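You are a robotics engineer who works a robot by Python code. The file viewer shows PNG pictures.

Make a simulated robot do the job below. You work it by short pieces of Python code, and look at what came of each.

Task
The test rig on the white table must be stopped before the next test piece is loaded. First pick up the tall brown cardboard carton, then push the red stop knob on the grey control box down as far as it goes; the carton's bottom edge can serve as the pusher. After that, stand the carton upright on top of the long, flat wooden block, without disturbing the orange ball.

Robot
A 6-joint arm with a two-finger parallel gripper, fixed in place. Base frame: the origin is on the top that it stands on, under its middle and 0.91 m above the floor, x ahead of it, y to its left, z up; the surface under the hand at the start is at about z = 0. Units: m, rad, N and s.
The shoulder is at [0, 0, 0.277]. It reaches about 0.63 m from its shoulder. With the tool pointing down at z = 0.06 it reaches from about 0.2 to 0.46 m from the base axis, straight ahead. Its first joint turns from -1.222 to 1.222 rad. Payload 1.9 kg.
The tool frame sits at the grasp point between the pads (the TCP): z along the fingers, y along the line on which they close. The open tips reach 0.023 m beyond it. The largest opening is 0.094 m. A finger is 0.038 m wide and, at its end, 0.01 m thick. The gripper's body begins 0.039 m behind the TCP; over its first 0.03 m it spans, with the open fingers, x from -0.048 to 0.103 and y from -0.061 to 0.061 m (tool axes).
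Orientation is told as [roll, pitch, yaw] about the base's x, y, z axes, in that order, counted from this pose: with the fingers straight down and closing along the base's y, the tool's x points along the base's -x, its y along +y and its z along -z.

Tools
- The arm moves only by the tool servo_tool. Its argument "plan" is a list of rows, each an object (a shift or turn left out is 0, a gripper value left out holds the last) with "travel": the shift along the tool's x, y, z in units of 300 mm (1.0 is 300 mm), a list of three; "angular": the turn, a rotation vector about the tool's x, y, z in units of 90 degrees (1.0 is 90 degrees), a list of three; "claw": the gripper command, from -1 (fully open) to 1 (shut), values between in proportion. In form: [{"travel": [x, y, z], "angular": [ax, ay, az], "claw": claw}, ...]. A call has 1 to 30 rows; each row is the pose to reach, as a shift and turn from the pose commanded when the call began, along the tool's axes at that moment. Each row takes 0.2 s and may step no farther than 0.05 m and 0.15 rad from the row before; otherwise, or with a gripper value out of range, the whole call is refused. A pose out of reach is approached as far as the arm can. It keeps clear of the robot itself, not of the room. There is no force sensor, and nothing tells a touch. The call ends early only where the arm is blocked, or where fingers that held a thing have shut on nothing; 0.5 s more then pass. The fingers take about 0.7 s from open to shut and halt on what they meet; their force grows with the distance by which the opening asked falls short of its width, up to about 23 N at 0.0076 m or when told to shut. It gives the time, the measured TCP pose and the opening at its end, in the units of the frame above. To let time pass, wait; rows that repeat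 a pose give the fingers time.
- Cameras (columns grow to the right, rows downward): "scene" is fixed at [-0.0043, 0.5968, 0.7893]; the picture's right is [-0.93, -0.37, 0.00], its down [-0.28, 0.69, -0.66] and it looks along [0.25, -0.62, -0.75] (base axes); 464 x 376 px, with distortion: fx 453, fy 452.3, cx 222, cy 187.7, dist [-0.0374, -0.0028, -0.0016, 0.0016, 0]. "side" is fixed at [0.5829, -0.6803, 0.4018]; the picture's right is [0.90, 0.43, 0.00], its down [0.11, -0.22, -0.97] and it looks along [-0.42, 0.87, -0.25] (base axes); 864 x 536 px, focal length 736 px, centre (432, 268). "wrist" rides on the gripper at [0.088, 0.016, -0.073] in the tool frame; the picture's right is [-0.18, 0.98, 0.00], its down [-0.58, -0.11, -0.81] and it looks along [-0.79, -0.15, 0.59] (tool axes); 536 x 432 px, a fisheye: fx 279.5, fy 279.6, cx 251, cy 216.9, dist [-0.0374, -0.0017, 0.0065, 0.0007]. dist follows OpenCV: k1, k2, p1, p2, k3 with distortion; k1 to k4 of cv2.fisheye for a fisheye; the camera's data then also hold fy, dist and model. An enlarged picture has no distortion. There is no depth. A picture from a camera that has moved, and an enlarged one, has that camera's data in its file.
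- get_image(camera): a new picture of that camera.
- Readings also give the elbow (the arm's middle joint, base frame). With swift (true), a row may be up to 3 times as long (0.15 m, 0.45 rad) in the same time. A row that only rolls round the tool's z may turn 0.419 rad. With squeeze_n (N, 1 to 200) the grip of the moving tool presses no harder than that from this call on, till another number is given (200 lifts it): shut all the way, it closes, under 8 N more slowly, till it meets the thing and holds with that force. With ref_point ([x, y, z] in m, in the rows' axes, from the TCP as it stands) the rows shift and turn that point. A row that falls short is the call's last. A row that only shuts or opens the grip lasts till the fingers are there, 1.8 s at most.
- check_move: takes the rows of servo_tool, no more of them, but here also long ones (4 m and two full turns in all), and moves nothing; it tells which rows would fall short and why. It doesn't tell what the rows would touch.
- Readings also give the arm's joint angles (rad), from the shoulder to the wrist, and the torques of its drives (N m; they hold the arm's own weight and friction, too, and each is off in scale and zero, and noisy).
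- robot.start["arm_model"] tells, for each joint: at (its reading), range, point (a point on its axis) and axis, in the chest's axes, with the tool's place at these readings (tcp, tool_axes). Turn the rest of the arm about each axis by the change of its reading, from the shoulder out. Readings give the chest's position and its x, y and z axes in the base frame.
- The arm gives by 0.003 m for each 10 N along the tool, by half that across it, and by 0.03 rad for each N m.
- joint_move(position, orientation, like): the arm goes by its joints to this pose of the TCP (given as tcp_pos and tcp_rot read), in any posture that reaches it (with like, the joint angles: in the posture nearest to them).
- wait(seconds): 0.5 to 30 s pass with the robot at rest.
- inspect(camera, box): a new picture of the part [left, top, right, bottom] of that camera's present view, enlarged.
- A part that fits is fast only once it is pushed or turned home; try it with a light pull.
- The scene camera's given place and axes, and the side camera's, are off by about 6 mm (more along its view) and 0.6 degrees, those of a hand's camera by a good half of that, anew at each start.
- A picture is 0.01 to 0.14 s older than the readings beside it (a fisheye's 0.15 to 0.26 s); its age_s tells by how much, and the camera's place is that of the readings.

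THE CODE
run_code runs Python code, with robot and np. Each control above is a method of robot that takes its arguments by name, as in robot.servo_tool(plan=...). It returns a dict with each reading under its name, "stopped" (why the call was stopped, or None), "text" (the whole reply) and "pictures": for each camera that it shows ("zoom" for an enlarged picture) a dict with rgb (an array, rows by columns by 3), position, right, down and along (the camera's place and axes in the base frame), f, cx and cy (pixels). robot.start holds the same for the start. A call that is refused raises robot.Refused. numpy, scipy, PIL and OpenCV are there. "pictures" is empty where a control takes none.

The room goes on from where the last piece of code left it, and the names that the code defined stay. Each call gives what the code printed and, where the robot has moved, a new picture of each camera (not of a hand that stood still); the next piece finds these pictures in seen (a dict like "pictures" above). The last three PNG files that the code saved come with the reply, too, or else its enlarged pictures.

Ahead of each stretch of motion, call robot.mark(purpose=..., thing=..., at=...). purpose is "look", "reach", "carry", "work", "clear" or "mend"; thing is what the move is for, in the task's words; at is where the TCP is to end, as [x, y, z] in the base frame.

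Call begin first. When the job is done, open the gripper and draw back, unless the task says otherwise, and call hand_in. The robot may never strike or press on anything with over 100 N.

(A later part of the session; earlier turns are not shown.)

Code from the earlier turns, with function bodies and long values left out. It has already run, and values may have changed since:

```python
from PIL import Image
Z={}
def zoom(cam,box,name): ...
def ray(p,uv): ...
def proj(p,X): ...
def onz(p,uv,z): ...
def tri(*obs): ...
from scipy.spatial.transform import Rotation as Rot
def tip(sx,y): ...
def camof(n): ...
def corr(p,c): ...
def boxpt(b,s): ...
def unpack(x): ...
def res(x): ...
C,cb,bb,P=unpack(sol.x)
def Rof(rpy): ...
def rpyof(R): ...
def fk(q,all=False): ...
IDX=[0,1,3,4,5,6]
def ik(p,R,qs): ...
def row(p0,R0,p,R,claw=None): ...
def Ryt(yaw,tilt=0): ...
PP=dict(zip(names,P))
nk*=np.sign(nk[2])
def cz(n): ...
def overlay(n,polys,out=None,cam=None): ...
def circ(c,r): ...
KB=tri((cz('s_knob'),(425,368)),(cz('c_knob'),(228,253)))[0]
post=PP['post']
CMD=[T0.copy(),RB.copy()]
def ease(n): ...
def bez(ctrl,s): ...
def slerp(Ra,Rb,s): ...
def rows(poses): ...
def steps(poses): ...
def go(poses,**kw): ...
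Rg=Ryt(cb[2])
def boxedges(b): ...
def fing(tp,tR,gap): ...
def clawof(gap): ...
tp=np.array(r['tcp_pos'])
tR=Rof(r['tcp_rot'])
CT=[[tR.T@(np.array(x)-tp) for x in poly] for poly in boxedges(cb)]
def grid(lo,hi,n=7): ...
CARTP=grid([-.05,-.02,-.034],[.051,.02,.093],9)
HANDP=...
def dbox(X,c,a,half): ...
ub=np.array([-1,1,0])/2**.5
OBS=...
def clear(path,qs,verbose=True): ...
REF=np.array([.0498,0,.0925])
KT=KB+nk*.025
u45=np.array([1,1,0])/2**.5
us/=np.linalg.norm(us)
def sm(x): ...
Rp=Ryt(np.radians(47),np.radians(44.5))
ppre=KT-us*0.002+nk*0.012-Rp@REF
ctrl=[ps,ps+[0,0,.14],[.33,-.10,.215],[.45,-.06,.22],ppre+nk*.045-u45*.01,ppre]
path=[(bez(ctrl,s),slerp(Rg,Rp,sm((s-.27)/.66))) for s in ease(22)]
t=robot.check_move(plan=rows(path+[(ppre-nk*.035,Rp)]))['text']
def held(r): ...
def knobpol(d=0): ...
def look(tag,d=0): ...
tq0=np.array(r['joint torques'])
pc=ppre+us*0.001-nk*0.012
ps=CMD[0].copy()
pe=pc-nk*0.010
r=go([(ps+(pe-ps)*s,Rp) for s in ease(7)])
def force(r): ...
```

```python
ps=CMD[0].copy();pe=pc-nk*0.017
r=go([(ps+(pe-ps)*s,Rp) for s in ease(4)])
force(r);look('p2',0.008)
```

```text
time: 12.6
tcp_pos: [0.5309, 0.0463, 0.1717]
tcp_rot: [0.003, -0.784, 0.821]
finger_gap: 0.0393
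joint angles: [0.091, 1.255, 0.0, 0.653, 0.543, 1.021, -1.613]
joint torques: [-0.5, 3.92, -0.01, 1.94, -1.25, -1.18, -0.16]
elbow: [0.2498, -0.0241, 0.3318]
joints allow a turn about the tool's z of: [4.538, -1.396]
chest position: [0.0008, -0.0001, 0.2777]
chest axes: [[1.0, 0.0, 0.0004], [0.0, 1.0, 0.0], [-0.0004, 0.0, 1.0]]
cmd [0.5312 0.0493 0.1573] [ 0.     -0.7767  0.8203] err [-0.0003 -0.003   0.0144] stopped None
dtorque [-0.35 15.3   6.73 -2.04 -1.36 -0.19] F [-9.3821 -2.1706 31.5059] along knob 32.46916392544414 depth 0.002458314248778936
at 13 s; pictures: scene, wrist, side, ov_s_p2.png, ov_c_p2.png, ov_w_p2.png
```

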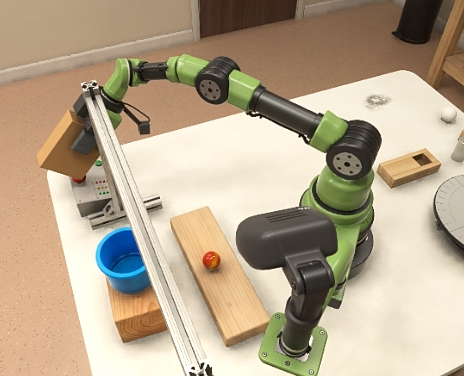

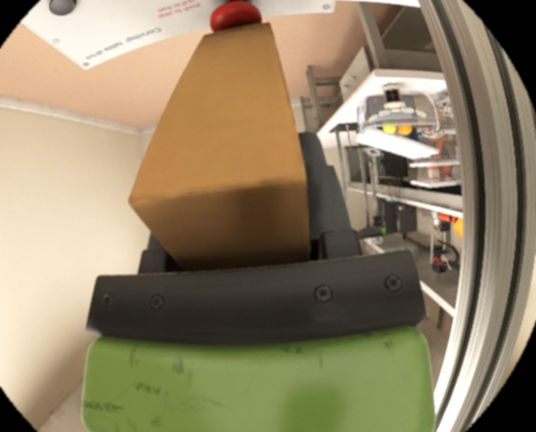

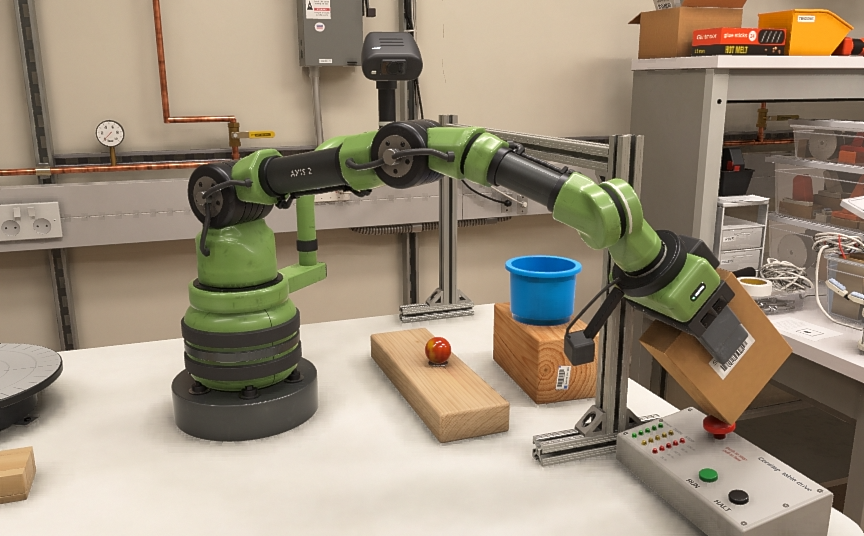

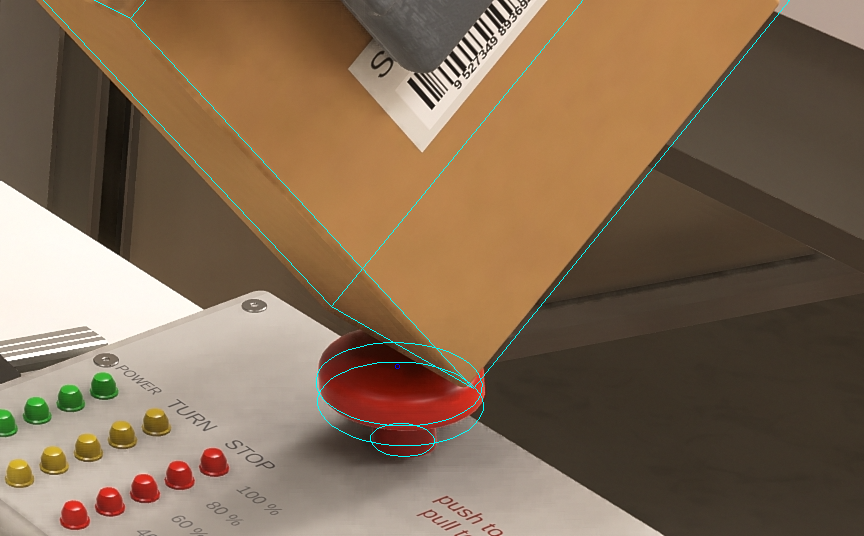

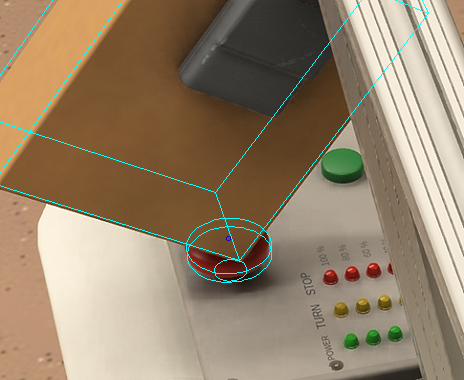

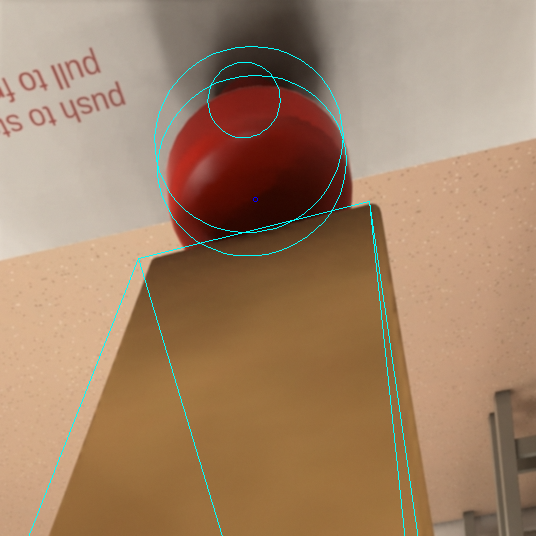

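```python
ps=CMD[0].copy();pe=pc+nk*0.025-u45*0.004
robot.mark(purpose='clear',thing='red stop knob',at=pe.tolist())
r=go([(bez([ps,pc+nk*.005,pc+nk*.015,pe],s),Rp) for s in ease(6)])
force(r);look('p3',0.0044)
zoom('side',[680,395,760,455],'s_knob2')
Image.fromarray(np.hstack([Z['s_knob']['rgb'][:,:620],Z['s_knob2']['rgb'][:,:620]])).save('cmp.png')
zoom('side',[600,370,860,536],'s_box2');zoom('side',[0,330,130,440],'s_rig1')
```

```text
time: 14.3
tcp_pos: [0.5213, 0.0398, 0.2004]
tcp_rot: [-0.002, -0.777, 0.822]
finger_gap: 0.0393
joint angles: [0.103, 1.15, 0.0, 0.747, 0.522, 1.042, -1.614]
joint torques: [-0.19, -11.39, 0.04, -4.68, 0.81, 0.11, 0.02]
elbow: [0.2425, -0.026, 0.363]
joints allow a turn about the tool's z of: [4.538, -1.396]
chest position: [0.0009, -0.0001, 0.2777]
chest axes: [[1.0, 0.0, 0.0], [0.0, 1.0, 0.0], [0.0, 0.0, 1.0]]
cmd [0.5229 0.0409 0.1986] [ 0.     -0.7767  0.8203] err [-0.0016 -0.0011  0.0018] stopped None
dtorque [-0.04 -0.01  0.11  0.02 -0.07 -0.01] F [ 0.0269 -0.0383  0.0524] along knob 0.05308934714106594 depth -0.027857771229388137
s_knob2 (536, 864, 3) {'position': array([ 0.5829, -0.6803,  0.4018]), 'right': array([0.9007, 0.4344, 0.    ]), 'down': array([ 0.1074, -0.2227, -0.969 ]), 'along': array([-0.4209,  0.8728, -0.2472]), 'f': 6577.8, 'cx': -2140.8, 'cy': -1134.5, 'age_s': 0.06}
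s_box2 (536, 864, 3) {'position': array([ 0.5829, -0.6803,  0.4018]), 'right': array([0.9007, 0.4344, 0.    ]), 'down': array([ 0.1074, -0.2227, -0.969 ]), 'along': array([-0.4209,  0.8728, -0.2472]), 'f': 2377.5, 'cx': -530.2, 'cy': -329.3, 'age_s': 0.06}
s_rig1 (536, 864, 3) {'position': array([ 0.5829, -0.6803,  0.4018]), 'right': array([0.9007, 0.4344, 0.    ]), 'down': array([ 0.1074, -0.2227, -0.969 ]), 'along': array([-0.4209,  0.8728, -0.2472]), 'f': 3587.9, 'cx': 2105.0, 'cy': -302.1, 'age_s': 0.06}
at 14 s; pictures: scene, wrist, side, cmp.png, s_box2.png, s_rig1.png
```

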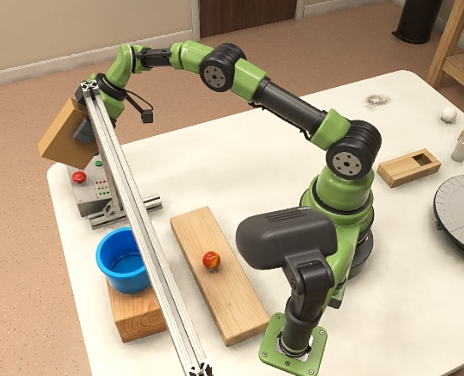

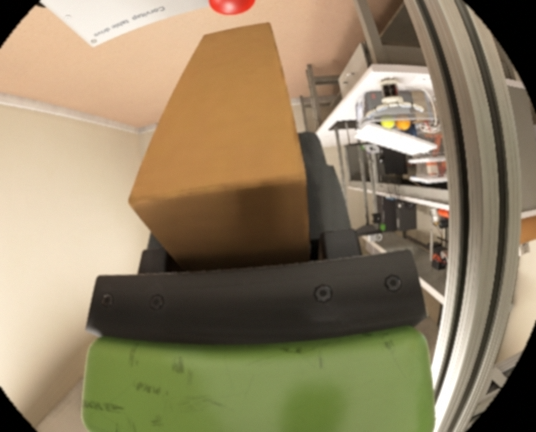

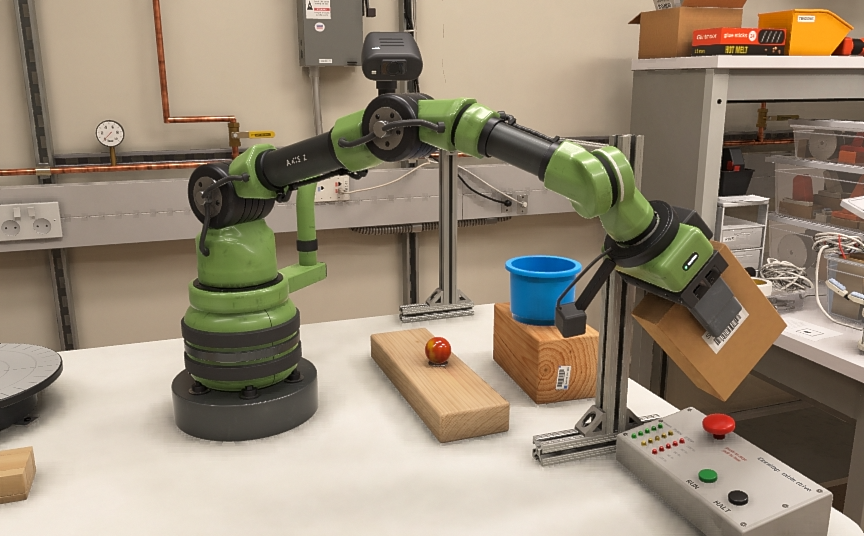

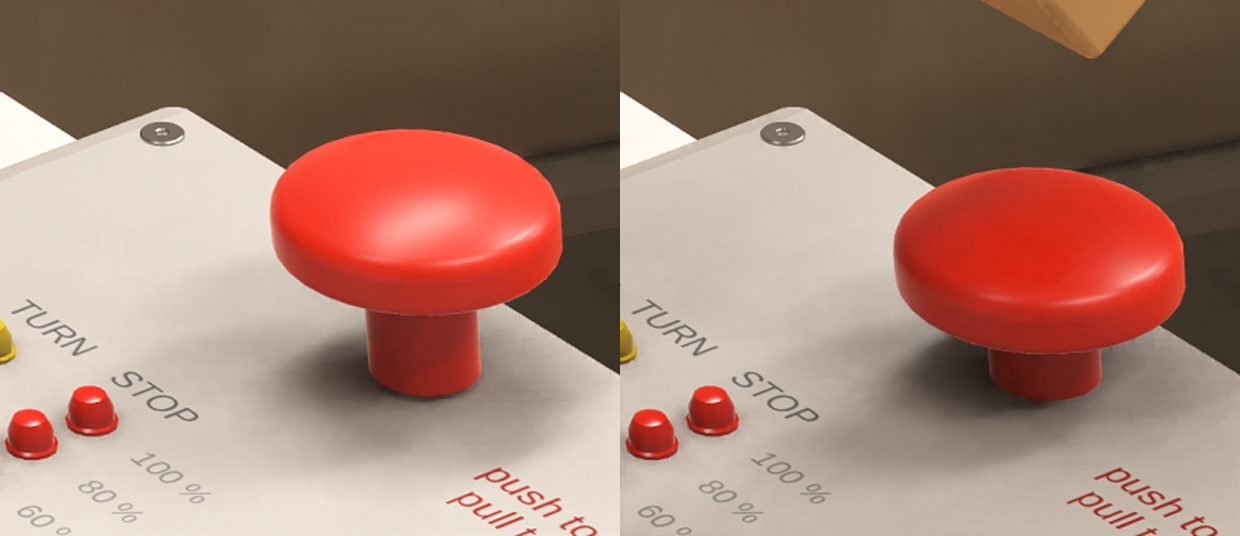

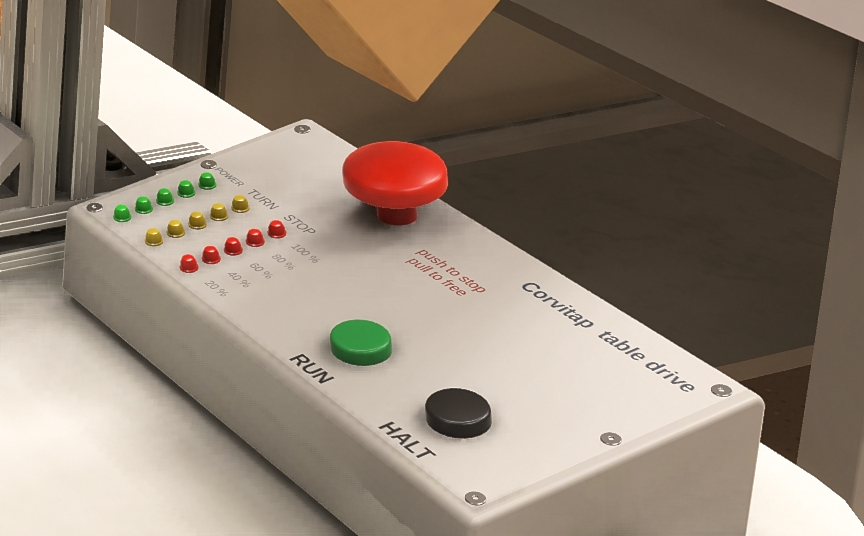

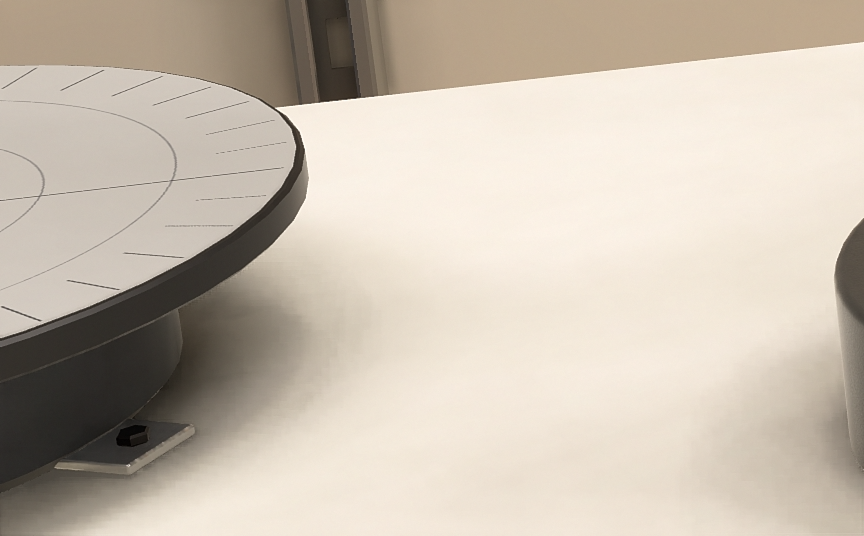

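```python
ubk=np.array([np.cos(bb[2]),np.sin(bb[2]),0]);vbk=np.array([-ubk[1],ubk[0],0])
bc=np.array([bb[0],bb[1],0])
print('ball s,v',(PP['ball']-bc)@ubk,(PP['ball']-bc)@vbk)
Rb=Ryt(bb[2]);pb=bc+ubk*0.0915+[0,0,bb[5]+0.0928]
ps=CMD[0].copy();pe=pb+[0,0,0.013]
ctrl=[ps,ps-u45*.09+[0,0,.035],[.36,-.09,.215],[.27,.03,.215],pe+[0,0,.07],pe]
path=[(bez(ctrl,s),Ryt(np.radians(47)+(bb[2]-np.radians(47))*sm((s-.15)/.83),np.radians(44.5)*(1-sm((s-.02)/.7)))) for s in ease(26)]
print(pb,steps(path));clear(path,r['joint angles']);print(robot.check_move(plan=rows(path+[(pb,Rb)]))['text'])
```

```text
ball s,v 0.0010948900474284662 0.008398630926257755
[0.2533 0.0885 0.129 ] (np.float64(0.023457130433030826), 0.18882994017287835)
[0.5217 0.0397 0.1992] [ 0.1   1.14  0.77  0.53  1.03 -1.62] 0.0 low 0.097 {'post': 0.021, 'beam': 0.037, 'box': 0.045, 'knob': 0.023}
[0.5182 0.0362 0.201 ] [ 0.11  1.12  0.81  0.55  1.02 -1.65] 0.0 low 0.099 {'post': 0.021, 'beam': 0.038, 'box': 0.047, 'knob': 0.025}
[0.5122 0.0305 0.2037] [ 0.13  1.08  0.88  0.58  1.01 -1.68] 0.0 low 0.102 {'post': 0.02, 'beam': 0.038, 'box': 0.05, 'knob': 0.029}
[0.5036 0.0229 0.207 ] [ 0.15  1.03  0.97  0.6   0.99 -1.73] 0.0 low 0.105 {'post': 0.02, 'beam': 0.038, 'box': 0.053, 'knob': 0.038}
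[0.4922 0.0136 0.2104] [ 0.17  0.98  1.06  0.61  0.99 -1.77] 0.0 low 0.108 {'post': 0.018, 'beam': 0.04, 'box': 0.056, 'knob': 0.051}
[0.4781 0.0035 0.2135] [ 0.19  0.92  1.15  0.6   0.98 -1.8 ] 0.0 low 0.11 {'post': 0.019, 'beam': 0.043, 'box': 0.058, 'knob': 0.066}
[ 0.4614 -0.0063  0.216 ] [ 0.21  0.86  1.25  0.57  0.97 -1.8 ] 0.0 low 0.112 {'post': 0.029, 'beam': 0.048, 'box': 0.063}
[ 0.4422 -0.0148  0.2177] [ 0.22  0.78  1.37  0.53  0.92 -1.76] 0.0 low 0.112 {'post': 0.039, 'beam': 0.054, 'box': 0.077}
[ 0.4211 -0.0206  0.2185] [ 0.22  0.7   1.49  0.47  0.85 -1.65] 0.0 low 0.113 {'post': 0.037, 'beam': 0.061}
[ 0.3987 -0.0228  0.2186] [ 0.2   0.62  1.61  0.37  0.78 -1.45] 0.0 low 0.113 {'post': 0.032, 'beam': 0.068, 'foot': 0.076}
[ 0.3759 -0.0208  0.2179] [ 0.16  0.55  1.72  0.22  0.72 -1.16] 0.0 low 0.113 {'post': 0.034, 'beam': 0.071, 'foot': 0.079}
[ 0.3535 -0.0145  0.2166] [ 0.1   0.5   1.8   0.03  0.72 -0.82] 0.0 low 0.113 {'post': 0.046, 'beam': 0.07}
[ 0.3325 -0.0044  0.2147] [ 0.04  0.46  1.85 -0.12  0.76 -0.5 ] 0.0 low 0.114 {'post': 0.061, 'beam': 0.067}
[0.3135 0.0085 0.212 ] [-0.03  0.44  1.89 -0.21  0.82 -0.23] 0.0 low 0.114 {'post': 0.065, 'beam': 0.062, 'block': 0.078}
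[0.2971 0.0231 0.2086] [-0.08  0.43  1.93 -0.24  0.86 -0.  ] 0.0 low 0.113 {'post': 0.067, 'beam': 0.058, 'foot': 0.078, 'block': 0.077}
[0.2837 0.0378 0.2042] [-0.14  0.42  1.97 -0.23  0.87  0.2 ] 0.0 low 0.111 {'post': 0.07, 'beam': 0.056, 'foot': 0.074, 'block': 0.075}
[0.2732 0.0516 0.1988] [-0.19  0.42  2.01 -0.22  0.83  0.4 ] 0.0 low 0.106 {'post': 0.074, 'beam': 0.056, 'foot': 0.074, 'block': 0.07, 'ball': 0.066}
[0.2656 0.0634 0.1923] [-0.24  0.42  2.05 -0.2   0.78  0.58] 0.0 low 0.099 {'post': 0.078, 'beam': 0.056, 'foot': 0.074, 'block': 0.063, 'ball': 0.051}
[0.2603 0.0727 0.1849] [-0.27  0.43  2.08 -0.19  0.73  0.72] 0.0 low 0.092 {'beam': 0.057, 'foot': 0.073, 'block': 0.056, 'ball': 0.039}
[0.2569 0.0795 0.1767] [-0.3   0.46  2.1  -0.18  0.68  0.82] 0.0 low 0.084 {'beam': 0.058, 'foot': 0.072, 'block': 0.047, 'ball': 0.03}
[0.255  0.084  0.1682] [-0.32  0.48  2.11 -0.16  0.64  0.89] 0.0 low 0.075 {'beam': 0.061, 'foot': 0.07, 'block': 0.039, 'ball': 0.025}
[0.254  0.0866 0.16  ] [-0.33  0.51  2.12 -0.15  0.6   0.94] 0.0 low 0.067 {'beam': 0.063, 'foot': 0.068, 'block': 0.031, 'ball': 0.023}
[0.2535 0.0879 0.1527] [-0.34  0.53  2.12 -0.14  0.56  0.96] 0.0 low 0.06 {'beam': 0.063, 'foot': 0.066, 'block': 0.023, 'ball': 0.022}
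[0.2534 0.0884 0.147 ] [-0.34  0.55  2.13 -0.14  0.53  0.97] 0.0 low 0.054 {'beam': 0.062, 'foot': 0.065, 'block': 0.018, 'ball': 0.022}
[0.2533 0.0885 0.1433] [-0.34  0.56  2.13 -0.13  0.52  0.97] 0.0 low 0.05 {'beam': 0.062, 'foot': 0.065, 'block': 0.014, 'ball': 0.021}
[0.2533 0.0885 0.142 ] [-0.34  0.57  2.13 -0.13  0.51  0.98] 0.0 low 0.049 {'beam': 0.062, 'foot': 0.064, 'block': 0.013, 'ball': 0.021}
every row is in reach
at 14 s; pictures: scene, wrist, side
```

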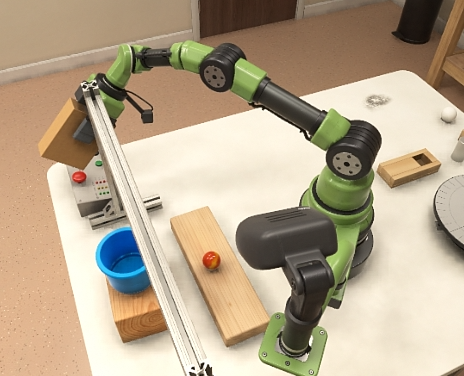

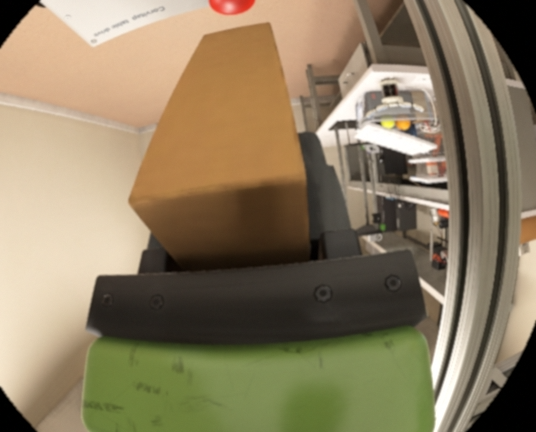

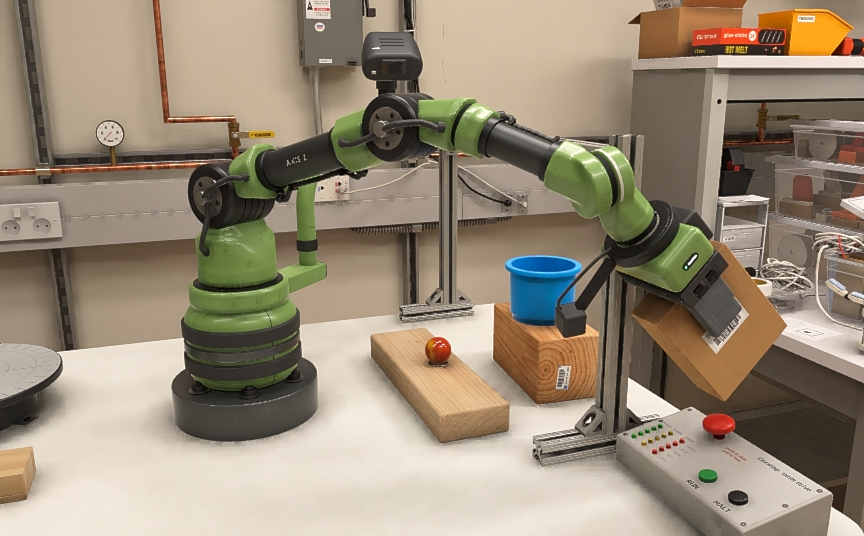

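```python
ctrl=[ps,ps-u45*.09+[.006,-.006,.035],[.36,-.095,.21],[.27,.02,.205],pe+[0,0,.06],pe]
def pose(s): return (bez(ctrl,s),Ryt(np.radians(47)+(bb[2]-np.radians(47))*sm((s-.15)/.80),np.radians(44.5)*(1-sm((s-.02)/.7))))
def retime(pose,n):
    ss=np.linspace(0,1,300);Q=[pose(s) for s in ss]
    L=np.r_[0,np.cumsum([np.hypot(np.linalg.norm(a[0]-b[0])/.04,Rot.from_matrix(a[1].T@b[1]).magnitude()/.15) for a,b in zip(Q,Q[1:])])]
    t=(np.arange(n)+.5)/n;v=np.minimum(1,np.minimum(t/.2,(1-t)/.25));u=np.cumsum(v)/v.sum()
    return [pose(s) for s in np.interp(u*L[-1],L,ss)]
path=retime(pose,21)
print(steps(path));clear(path,r['joint angles'])
t=robot.check_move(plan=rows(path))['text'];print(t);assert 'every row is in reach' in t and steps(path)[1]<.148
robot.mark(purpose='carry',thing='tall brown cardboard carton, onto the long flat wooden block',at=pb.tolist())
r=go(path)
zoom('side',[380,290,560,455],'s_b2');zoom('scene',[160,150,260,285],'c_b2');zoom('wrist',[110,0,340,240],'w_b2')
for n in('s_b2','c_b2','w_b2'): overlay(n,held(r)+boxedges(bb)[:1]+[[PP['ball']]])
```

```text
(np.float64(0.03158097977976508), 0.1393092670526619)
[0.5199 0.0374 0.2003] [ 0.11  1.13  0.79  0.54  1.03 -1.63] 0.0 low 0.098 {'post': 0.021, 'beam': 0.038, 'box': 0.046, 'knob': 0.024}
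[0.5106 0.0271 0.2047] [ 0.13  1.07  0.9   0.58  1.01 -1.69] 0.0 low 0.103 {'post': 0.022, 'beam': 0.039, 'box': 0.051, 'knob': 0.032}
[0.4939 0.0113 0.2101] [ 0.17  0.99  1.04  0.6   1.   -1.76] 0.0 low 0.107 {'post': 0.021, 'beam': 0.043, 'box': 0.055, 'knob': 0.051}
[ 0.4693 -0.0067  0.2142] [ 0.21  0.89  1.19  0.57  0.99 -1.8 ] 0.0 low 0.11 {'post': 0.028, 'beam': 0.049, 'box': 0.06, 'knob': 0.076}
[ 0.4409 -0.0204  0.2159] [ 0.23  0.78  1.37  0.52  0.92 -1.75] 0.0 low 0.111 {'post': 0.045, 'beam': 0.059, 'box': 0.079}
[ 0.4163 -0.0267  0.2158] [ 0.23  0.69  1.52  0.45  0.83 -1.6 ] 0.0 low 0.11 {'post': 0.041, 'beam': 0.067, 'foot': 0.078}
[ 0.395  -0.028   0.2148] [ 0.2   0.62  1.63  0.34  0.75 -1.39] 0.0 low 0.109 {'post': 0.038, 'beam': 0.072, 'foot': 0.074}
[ 0.376  -0.0261  0.2133] [ 0.17  0.56  1.72  0.21  0.7  -1.13] 0.0 low 0.108 {'post': 0.042, 'beam': 0.074, 'foot': 0.077}
[ 0.3588 -0.0216  0.2116] [ 0.12  0.52  1.78  0.07  0.69 -0.87] 0.0 low 0.108 {'post': 0.049, 'beam': 0.074}
[ 0.343  -0.0152  0.2097] [ 0.08  0.49  1.83 -0.06  0.71 -0.61] 0.0 low 0.108 {'post': 0.059, 'beam': 0.072}
[ 0.3283 -0.007   0.2076] [ 0.03  0.47  1.87 -0.15  0.75 -0.39] 0.0 low 0.108 {'post': 0.064, 'beam': 0.069, 'foot': 0.079, 'block': 0.076}
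[0.3147 0.0027 0.2052] [-0.01  0.46  1.9  -0.21  0.79 -0.2 ] 0.0 low 0.107 {'post': 0.064, 'beam': 0.065, 'foot': 0.076, 'block': 0.071}
[0.3021 0.0137 0.2025] [-0.05  0.45  1.93 -0.23  0.82 -0.02] 0.0 low 0.107 {'post': 0.065, 'beam': 0.062, 'foot': 0.072, 'block': 0.07}
[0.2903 0.026  0.1991] [-0.09  0.45  1.96 -0.23  0.83  0.15] 0.0 low 0.105 {'post': 0.067, 'beam': 0.06, 'foot': 0.068, 'block': 0.069}
[0.2794 0.0395 0.1949] [-0.14  0.44  2.   -0.21  0.82  0.33] 0.0 low 0.102 {'post': 0.07, 'beam': 0.059, 'foot': 0.066, 'block': 0.066, 'ball': 0.076}
[0.2695 0.0542 0.189 ] [-0.2   0.44  2.05 -0.2   0.77  0.54] 0.0 low 0.096 {'post': 0.075, 'beam': 0.059, 'foot': 0.067, 'block': 0.06, 'ball': 0.058}
[0.2619 0.0676 0.1814] [-0.25  0.45  2.08 -0.18  0.71  0.72] 0.0 low 0.088 {'post': 0.079, 'beam': 0.06, 'foot': 0.068, 'block': 0.052, 'ball': 0.043}
[0.2568 0.0788 0.1714] [-0.3   0.47  2.1  -0.17  0.66  0.86] 0.0 low 0.078 {'beam': 0.062, 'foot': 0.068, 'block': 0.042, 'ball': 0.03}
[0.254  0.0864 0.1574] [-0.33  0.52  2.12 -0.15  0.58  0.95] 0.0 low 0.064 {'beam': 0.063, 'foot': 0.067, 'block': 0.028, 'ball': 0.023}
[0.2534 0.0884 0.1459] [-0.34  0.55  2.13 -0.13  0.53  0.97] 0.0 low 0.053 {'beam': 0.062, 'foot': 0.065, 'block': 0.017, 'ball': 0.022}
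[0.2533 0.0885 0.142 ] [-0.34  0.57  2.13 -0.13  0.51  0.98] 0.0 low 0.049 {'beam': 0.062, 'foot': 0.064, 'block': 0.013, 'ball': 0.021}
every row is in reach
time: 19.0
tcp_pos: [0.2525, 0.0871, 0.1438]
tcp_rot: [-0.001, 0.002, -0.767]
finger_gap: 0.0393
joint angles: [-0.33, 0.562, 0.0, 2.129, -0.127, 0.52, 0.96]
joint torques: [0.06, -6.3, -0.04, -2.17, 0.1, -0.05, -0.03]
elbow: [0.1494, 0.0524, 0.4845]
joints allow a turn about the tool's z of: [1.92, -4.014]
chest position: [0.0009, -0.0001, 0.2777]
chest axes: [[1.0, 0.0, 0.0], [0.0, 1.0, 0.0], [0.0, 0.0, 1.0]]
cmd [0.2533 0.0885 0.142 ] [ 0.      0.     -0.7685] err [-0.0008 -0.0014  0.0018] stopped None
s_b2 (536, 864, 3) {'position': array([ 0.5829, -0.6803,  0.4018]), 'right': array([0.9007, 0.4344, 0.    ]), 'down': array([ 0.1074, -0.2227, -0.969 ]), 'along': array([-0.4209,  0.8728, -0.2472]), 'f': 2391.9, 'cx': 308.6, 'cy': -71.5, 'age_s': 0.108}
c_b2 (380, 464, 3) {'position': array([-0.0043,  0.5968,  0.7893]), 'right': array([-0.9281, -0.3724,  0.    ]), 'down': array([-0.2786,  0.6944, -0.6635]), 'along': array([ 0.2471, -0.6158, -0.7482]), 'f': 1270.0, 'cx': 265.8, 'cy': 105.8, 'age_s': 0.095}
w_b2 (536, 536, 3) {'position': array([0.2028, 0.1594, 0.2151]), 'right': array([0.8149, 0.5796, 0.0008]), 'down': array([ 0.3436, -0.4843,  0.8047]), 'along': array([ 0.4668, -0.6554, -0.5938]), 'f': 420.7, 'cx': 336.5, 'cy': 497.2, 'age_s': 0.241}
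at 19 s; pictures: scene, wrist, side, ov_s_b2.png, ov_c_b2.png, ov_w_b2.png
```

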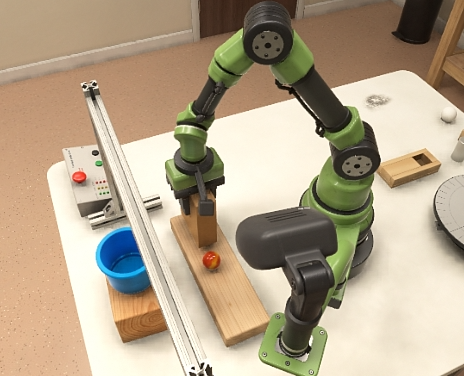

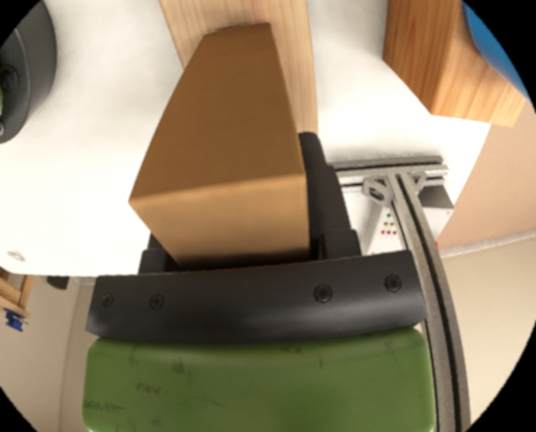

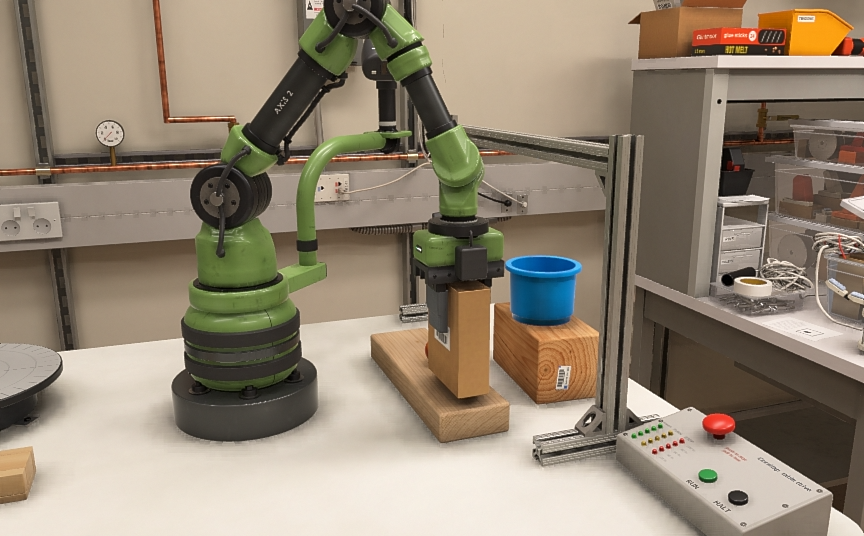

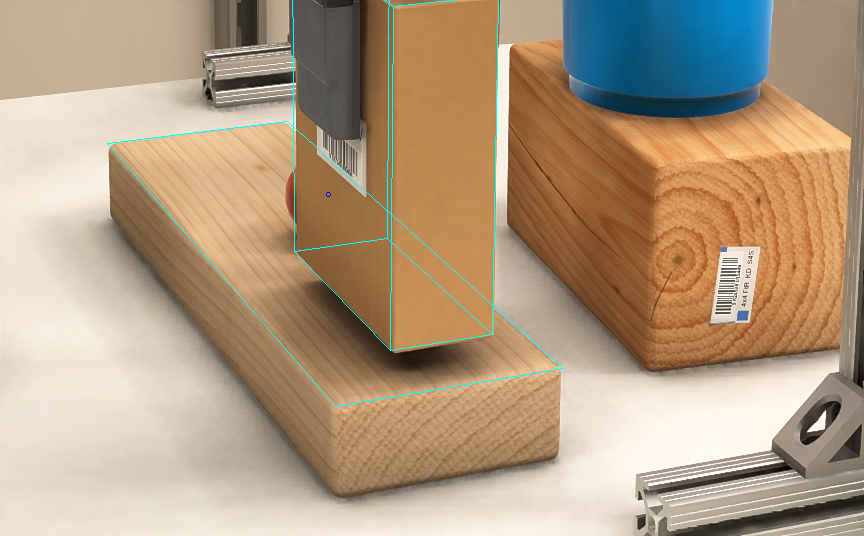

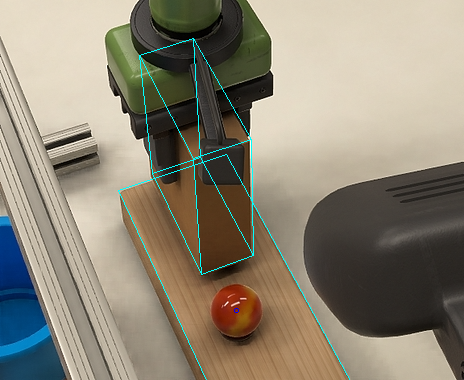

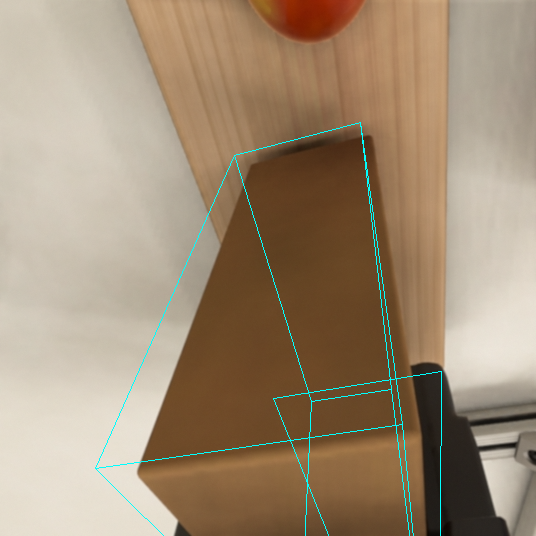

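```python
tq0=np.array(r['joint torques'])
ps=CMD[0].copy();pe=np.array([pb[0],pb[1]+.0005,0.1268])
r=go([(ps+(pe-ps)*s,Rb) for s in ease(4)])
print(np.array(r['joint torques'])-tq0)
zoom('side',[410,340,530,445],'s_b3');zoom('scene',[170,195,250,280],'c_b3')
```

```text
time: 20.0
tcp_pos: [0.2546, 0.0885, 0.1316]
tcp_rot: [-0.001, 0.0, -0.769]
finger_gap: 0.0393
joint angles: [-0.335, 0.606, 0.0, 2.133, -0.117, 0.468, 0.983]
joint torques: [-0.05, -3.69, 0.03, -0.67, 0.01, -0.22, 0.03]
elbow: [0.1555, 0.0556, 0.475]
joints allow a turn about the tool's z of: [1.92, -4.014]
chest position: [0.0009, -0.0001, 0.2777]
chest axes: [[1.0, 0.0, 0.0001], [0.0, 1.0, 0.0], [-0.0001, 0.0, 1.0]]
cmd [0.2533 0.089  0.1268] [ 0.      0.     -0.7685] err [ 0.0013 -0.0005  0.0048] stopped None
[-0.11  2.61  0.07  1.5  -0.09 -0.17  0.06]
s_b3 (536, 864, 3) {'position': array([ 0.5829, -0.6803,  0.4018]), 'right': array([0.9007, 0.4344, 0.    ]), 'down': array([ 0.1074, -0.2227, -0.969 ]), 'along': array([-0.4209,  0.8728, -0.2472]), 'f': 3758.8, 'cx': 238.0, 'cy': -367.5, 'age_s': 0.091}
c_b3 (380, 464, 3) {'position': array([-0.0043,  0.5968,  0.7893]), 'right': array([-0.9281, -0.3724,  0.    ]), 'down': array([-0.2786,  0.6944, -0.6635]), 'along': array([ 0.2471, -0.6158, -0.7482]), 'f': 2017.6, 'cx': 285.6, 'cy': -32.8, 'age_s': 0.078}
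at 20 s; pictures: scene, wrist, side, s_b3.png, c_b3.png
```

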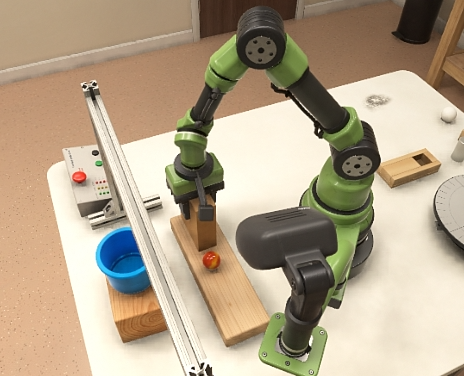

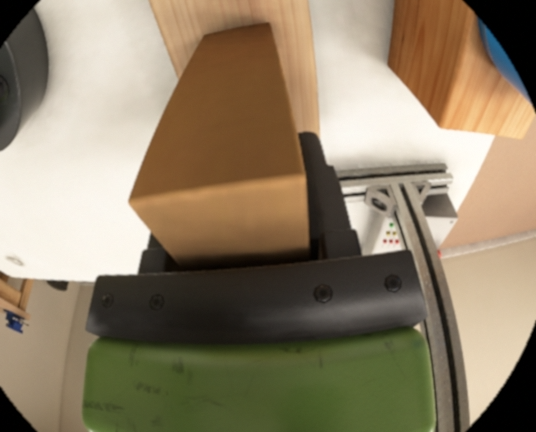

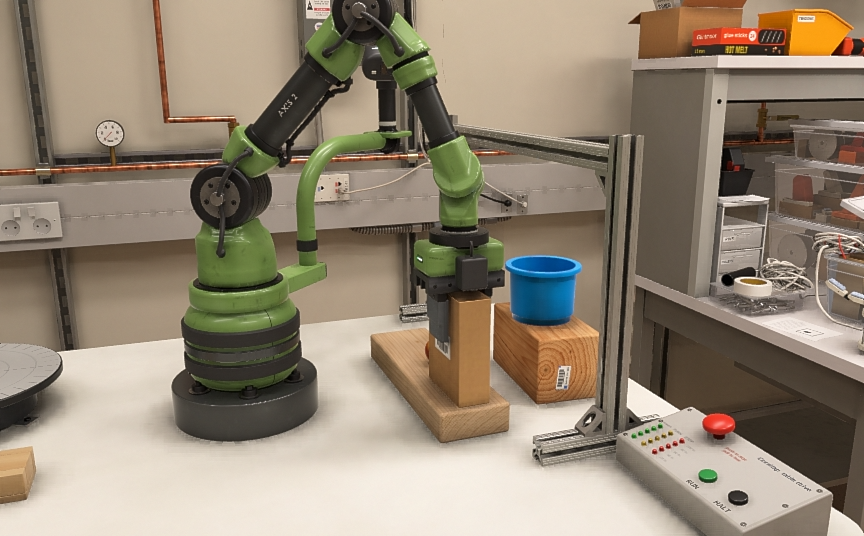

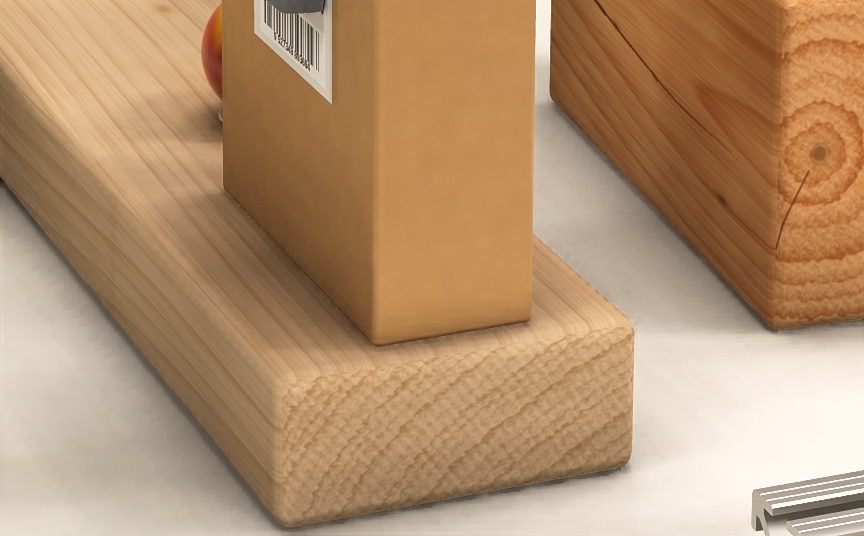

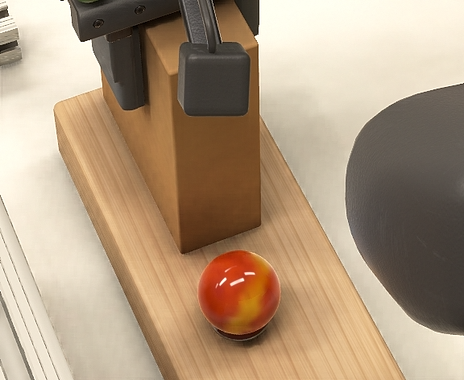

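```python
ps=CMD[0]+[0,0,0.0025];pe=ps+[0,-0.025,0.145]
path=[(ps,Rb,1.0),(ps,Rb,-1.0)]+[(bez([ps,ps+[0,0,.06],ps+[0,0,.11],ps+[0,0,.135],pe],s),Rb,-1.0) for s in ease(8)]
print(steps(path));t=robot.check_move(plan=rows(path))['text'];print(t);assert 'every row is in reach' in t
robot.mark(purpose='clear',thing='tall brown cardboard carton',at=pe.tolist())
r=go(path)
zoom('side',[360,270,780,480],'s_end');zoom('scene',[150,195,290,355],'c_block2');zoom('side',[680,395,760,455],'s_knob3')
Image.fromarray(Z['s_end']['rgb']).save('end.png')
Image.fromarray(np.hstack([Z['c_block']['rgb'],Z['c_block2']['rgb']])).save('cmp_ball.png')
Image.fromarray(np.hstack([Z[k]['rgb'][:,220:620] for k in('s_knob','s_knob2','s_knob3')])).save('cmp_knob.png')
```

```text
(np.float64(0.033141608095430035), 0.0)
every row is in reach
time: 22.9
tcp_pos: [0.2536, 0.0634, 0.2752]
tcp_rot: [-0.001, 0.0, -0.769]
finger_gap: 0.0937
joint angles: [-0.246, 0.197, 0.0, 1.908, -0.335, 1.218, 0.677]
joint torques: [0.31, -4.68, -0.08, -3.21, -0.05, 0.08, -0.05]
elbow: [0.072, 0.0159, 0.5248]
joints allow a turn about the tool's z of: [2.269, -3.665]
chest position: [0.0009, -0.0001, 0.2777]
chest axes: [[1.0, 0.0, 0.0], [0.0, 1.0, 0.0], [0.0, 0.0, 1.0]]
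cmd [0.2533 0.064  0.2743] [ 0.      0.     -0.7685] err [ 0.0003 -0.0006  0.0009] stopped None
s_end (536, 864, 3) {'position': array([ 0.5829, -0.6803,  0.4018]), 'right': array([0.9007, 0.4344, 0.    ]), 'down': array([ 0.1074, -0.2227, -0.969 ]), 'along': array([-0.4209,  0.8728, -0.2472]), 'f': 1514.7, 'cx': 148.1, 'cy': 47.9, 'age_s': 0.057}
c_block2 (380, 464, 3) {'position': array([-0.0043,  0.5968,  0.7893]), 'right': array([-0.9281, -0.3724,  0.    ]), 'down': array([-0.2786,  0.6944, -0.6635]), 'along': array([ 0.2471, -0.6158, -0.7482]), 'f': 1065.4, 'cx': 237.0, 'cy': -17.4, 'age_s': 0.044}
s_knob3 (536, 864, 3) {'position': array([ 0.5829, -0.6803,  0.4018]), 'right': array([0.9007, 0.4344, 0.    ]), 'down': array([ 0.1074, -0.2227, -0.969 ]), 'along': array([-0.4209,  0.8728, -0.2472]), 'f': 6577.8, 'cx': -2140.8, 'cy': -1134.5, 'age_s': 0.057}
at 23 s; pictures: scene, wrist, side, end.png, cmp_ball.png, cmp_knob.png
```

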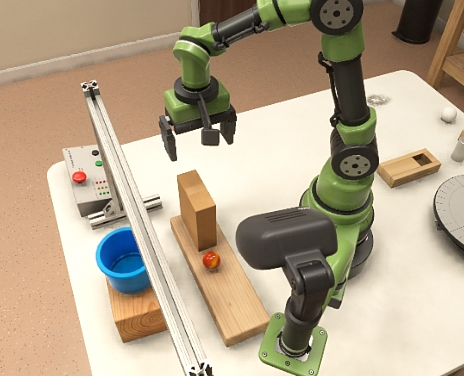

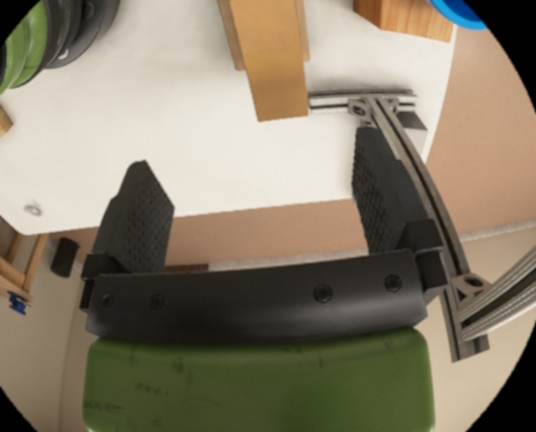

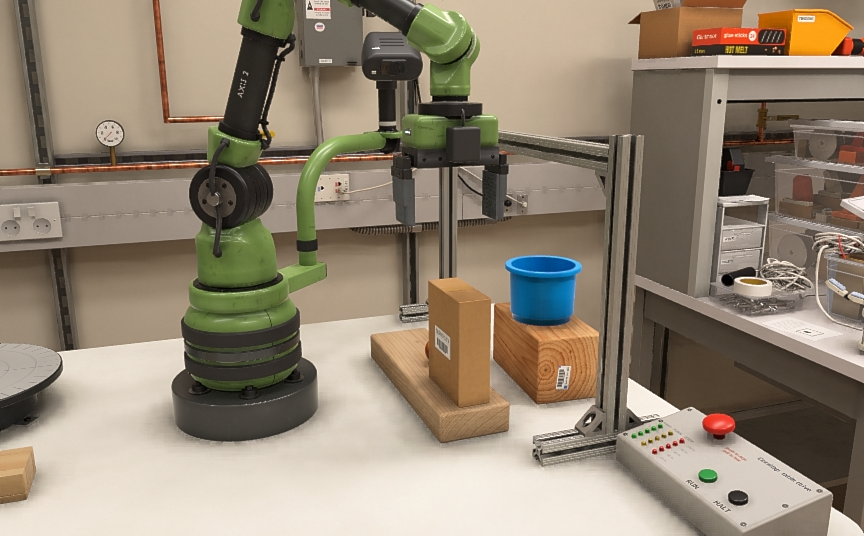

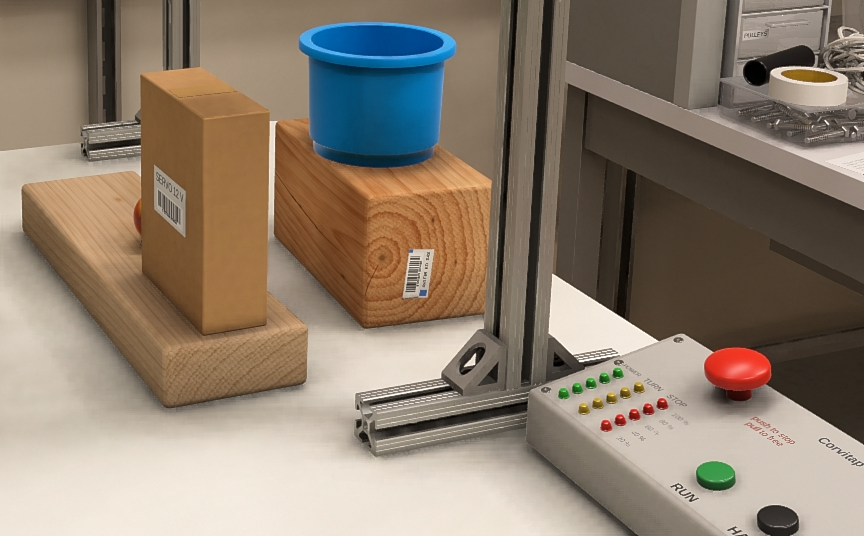

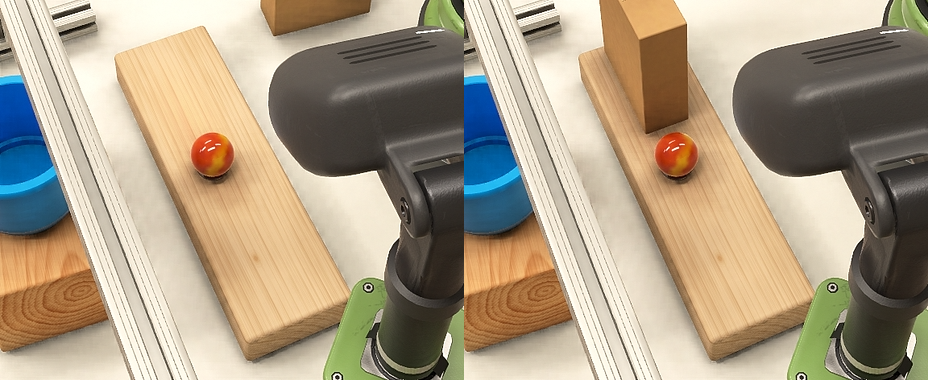

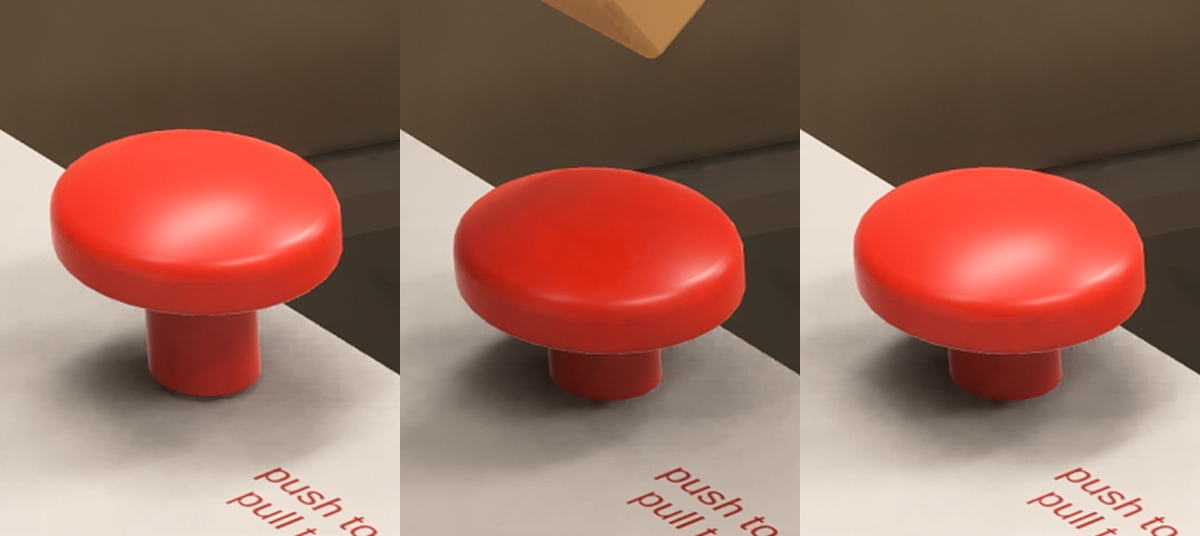

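Request:
hand_in()

```text
Handed in.
```

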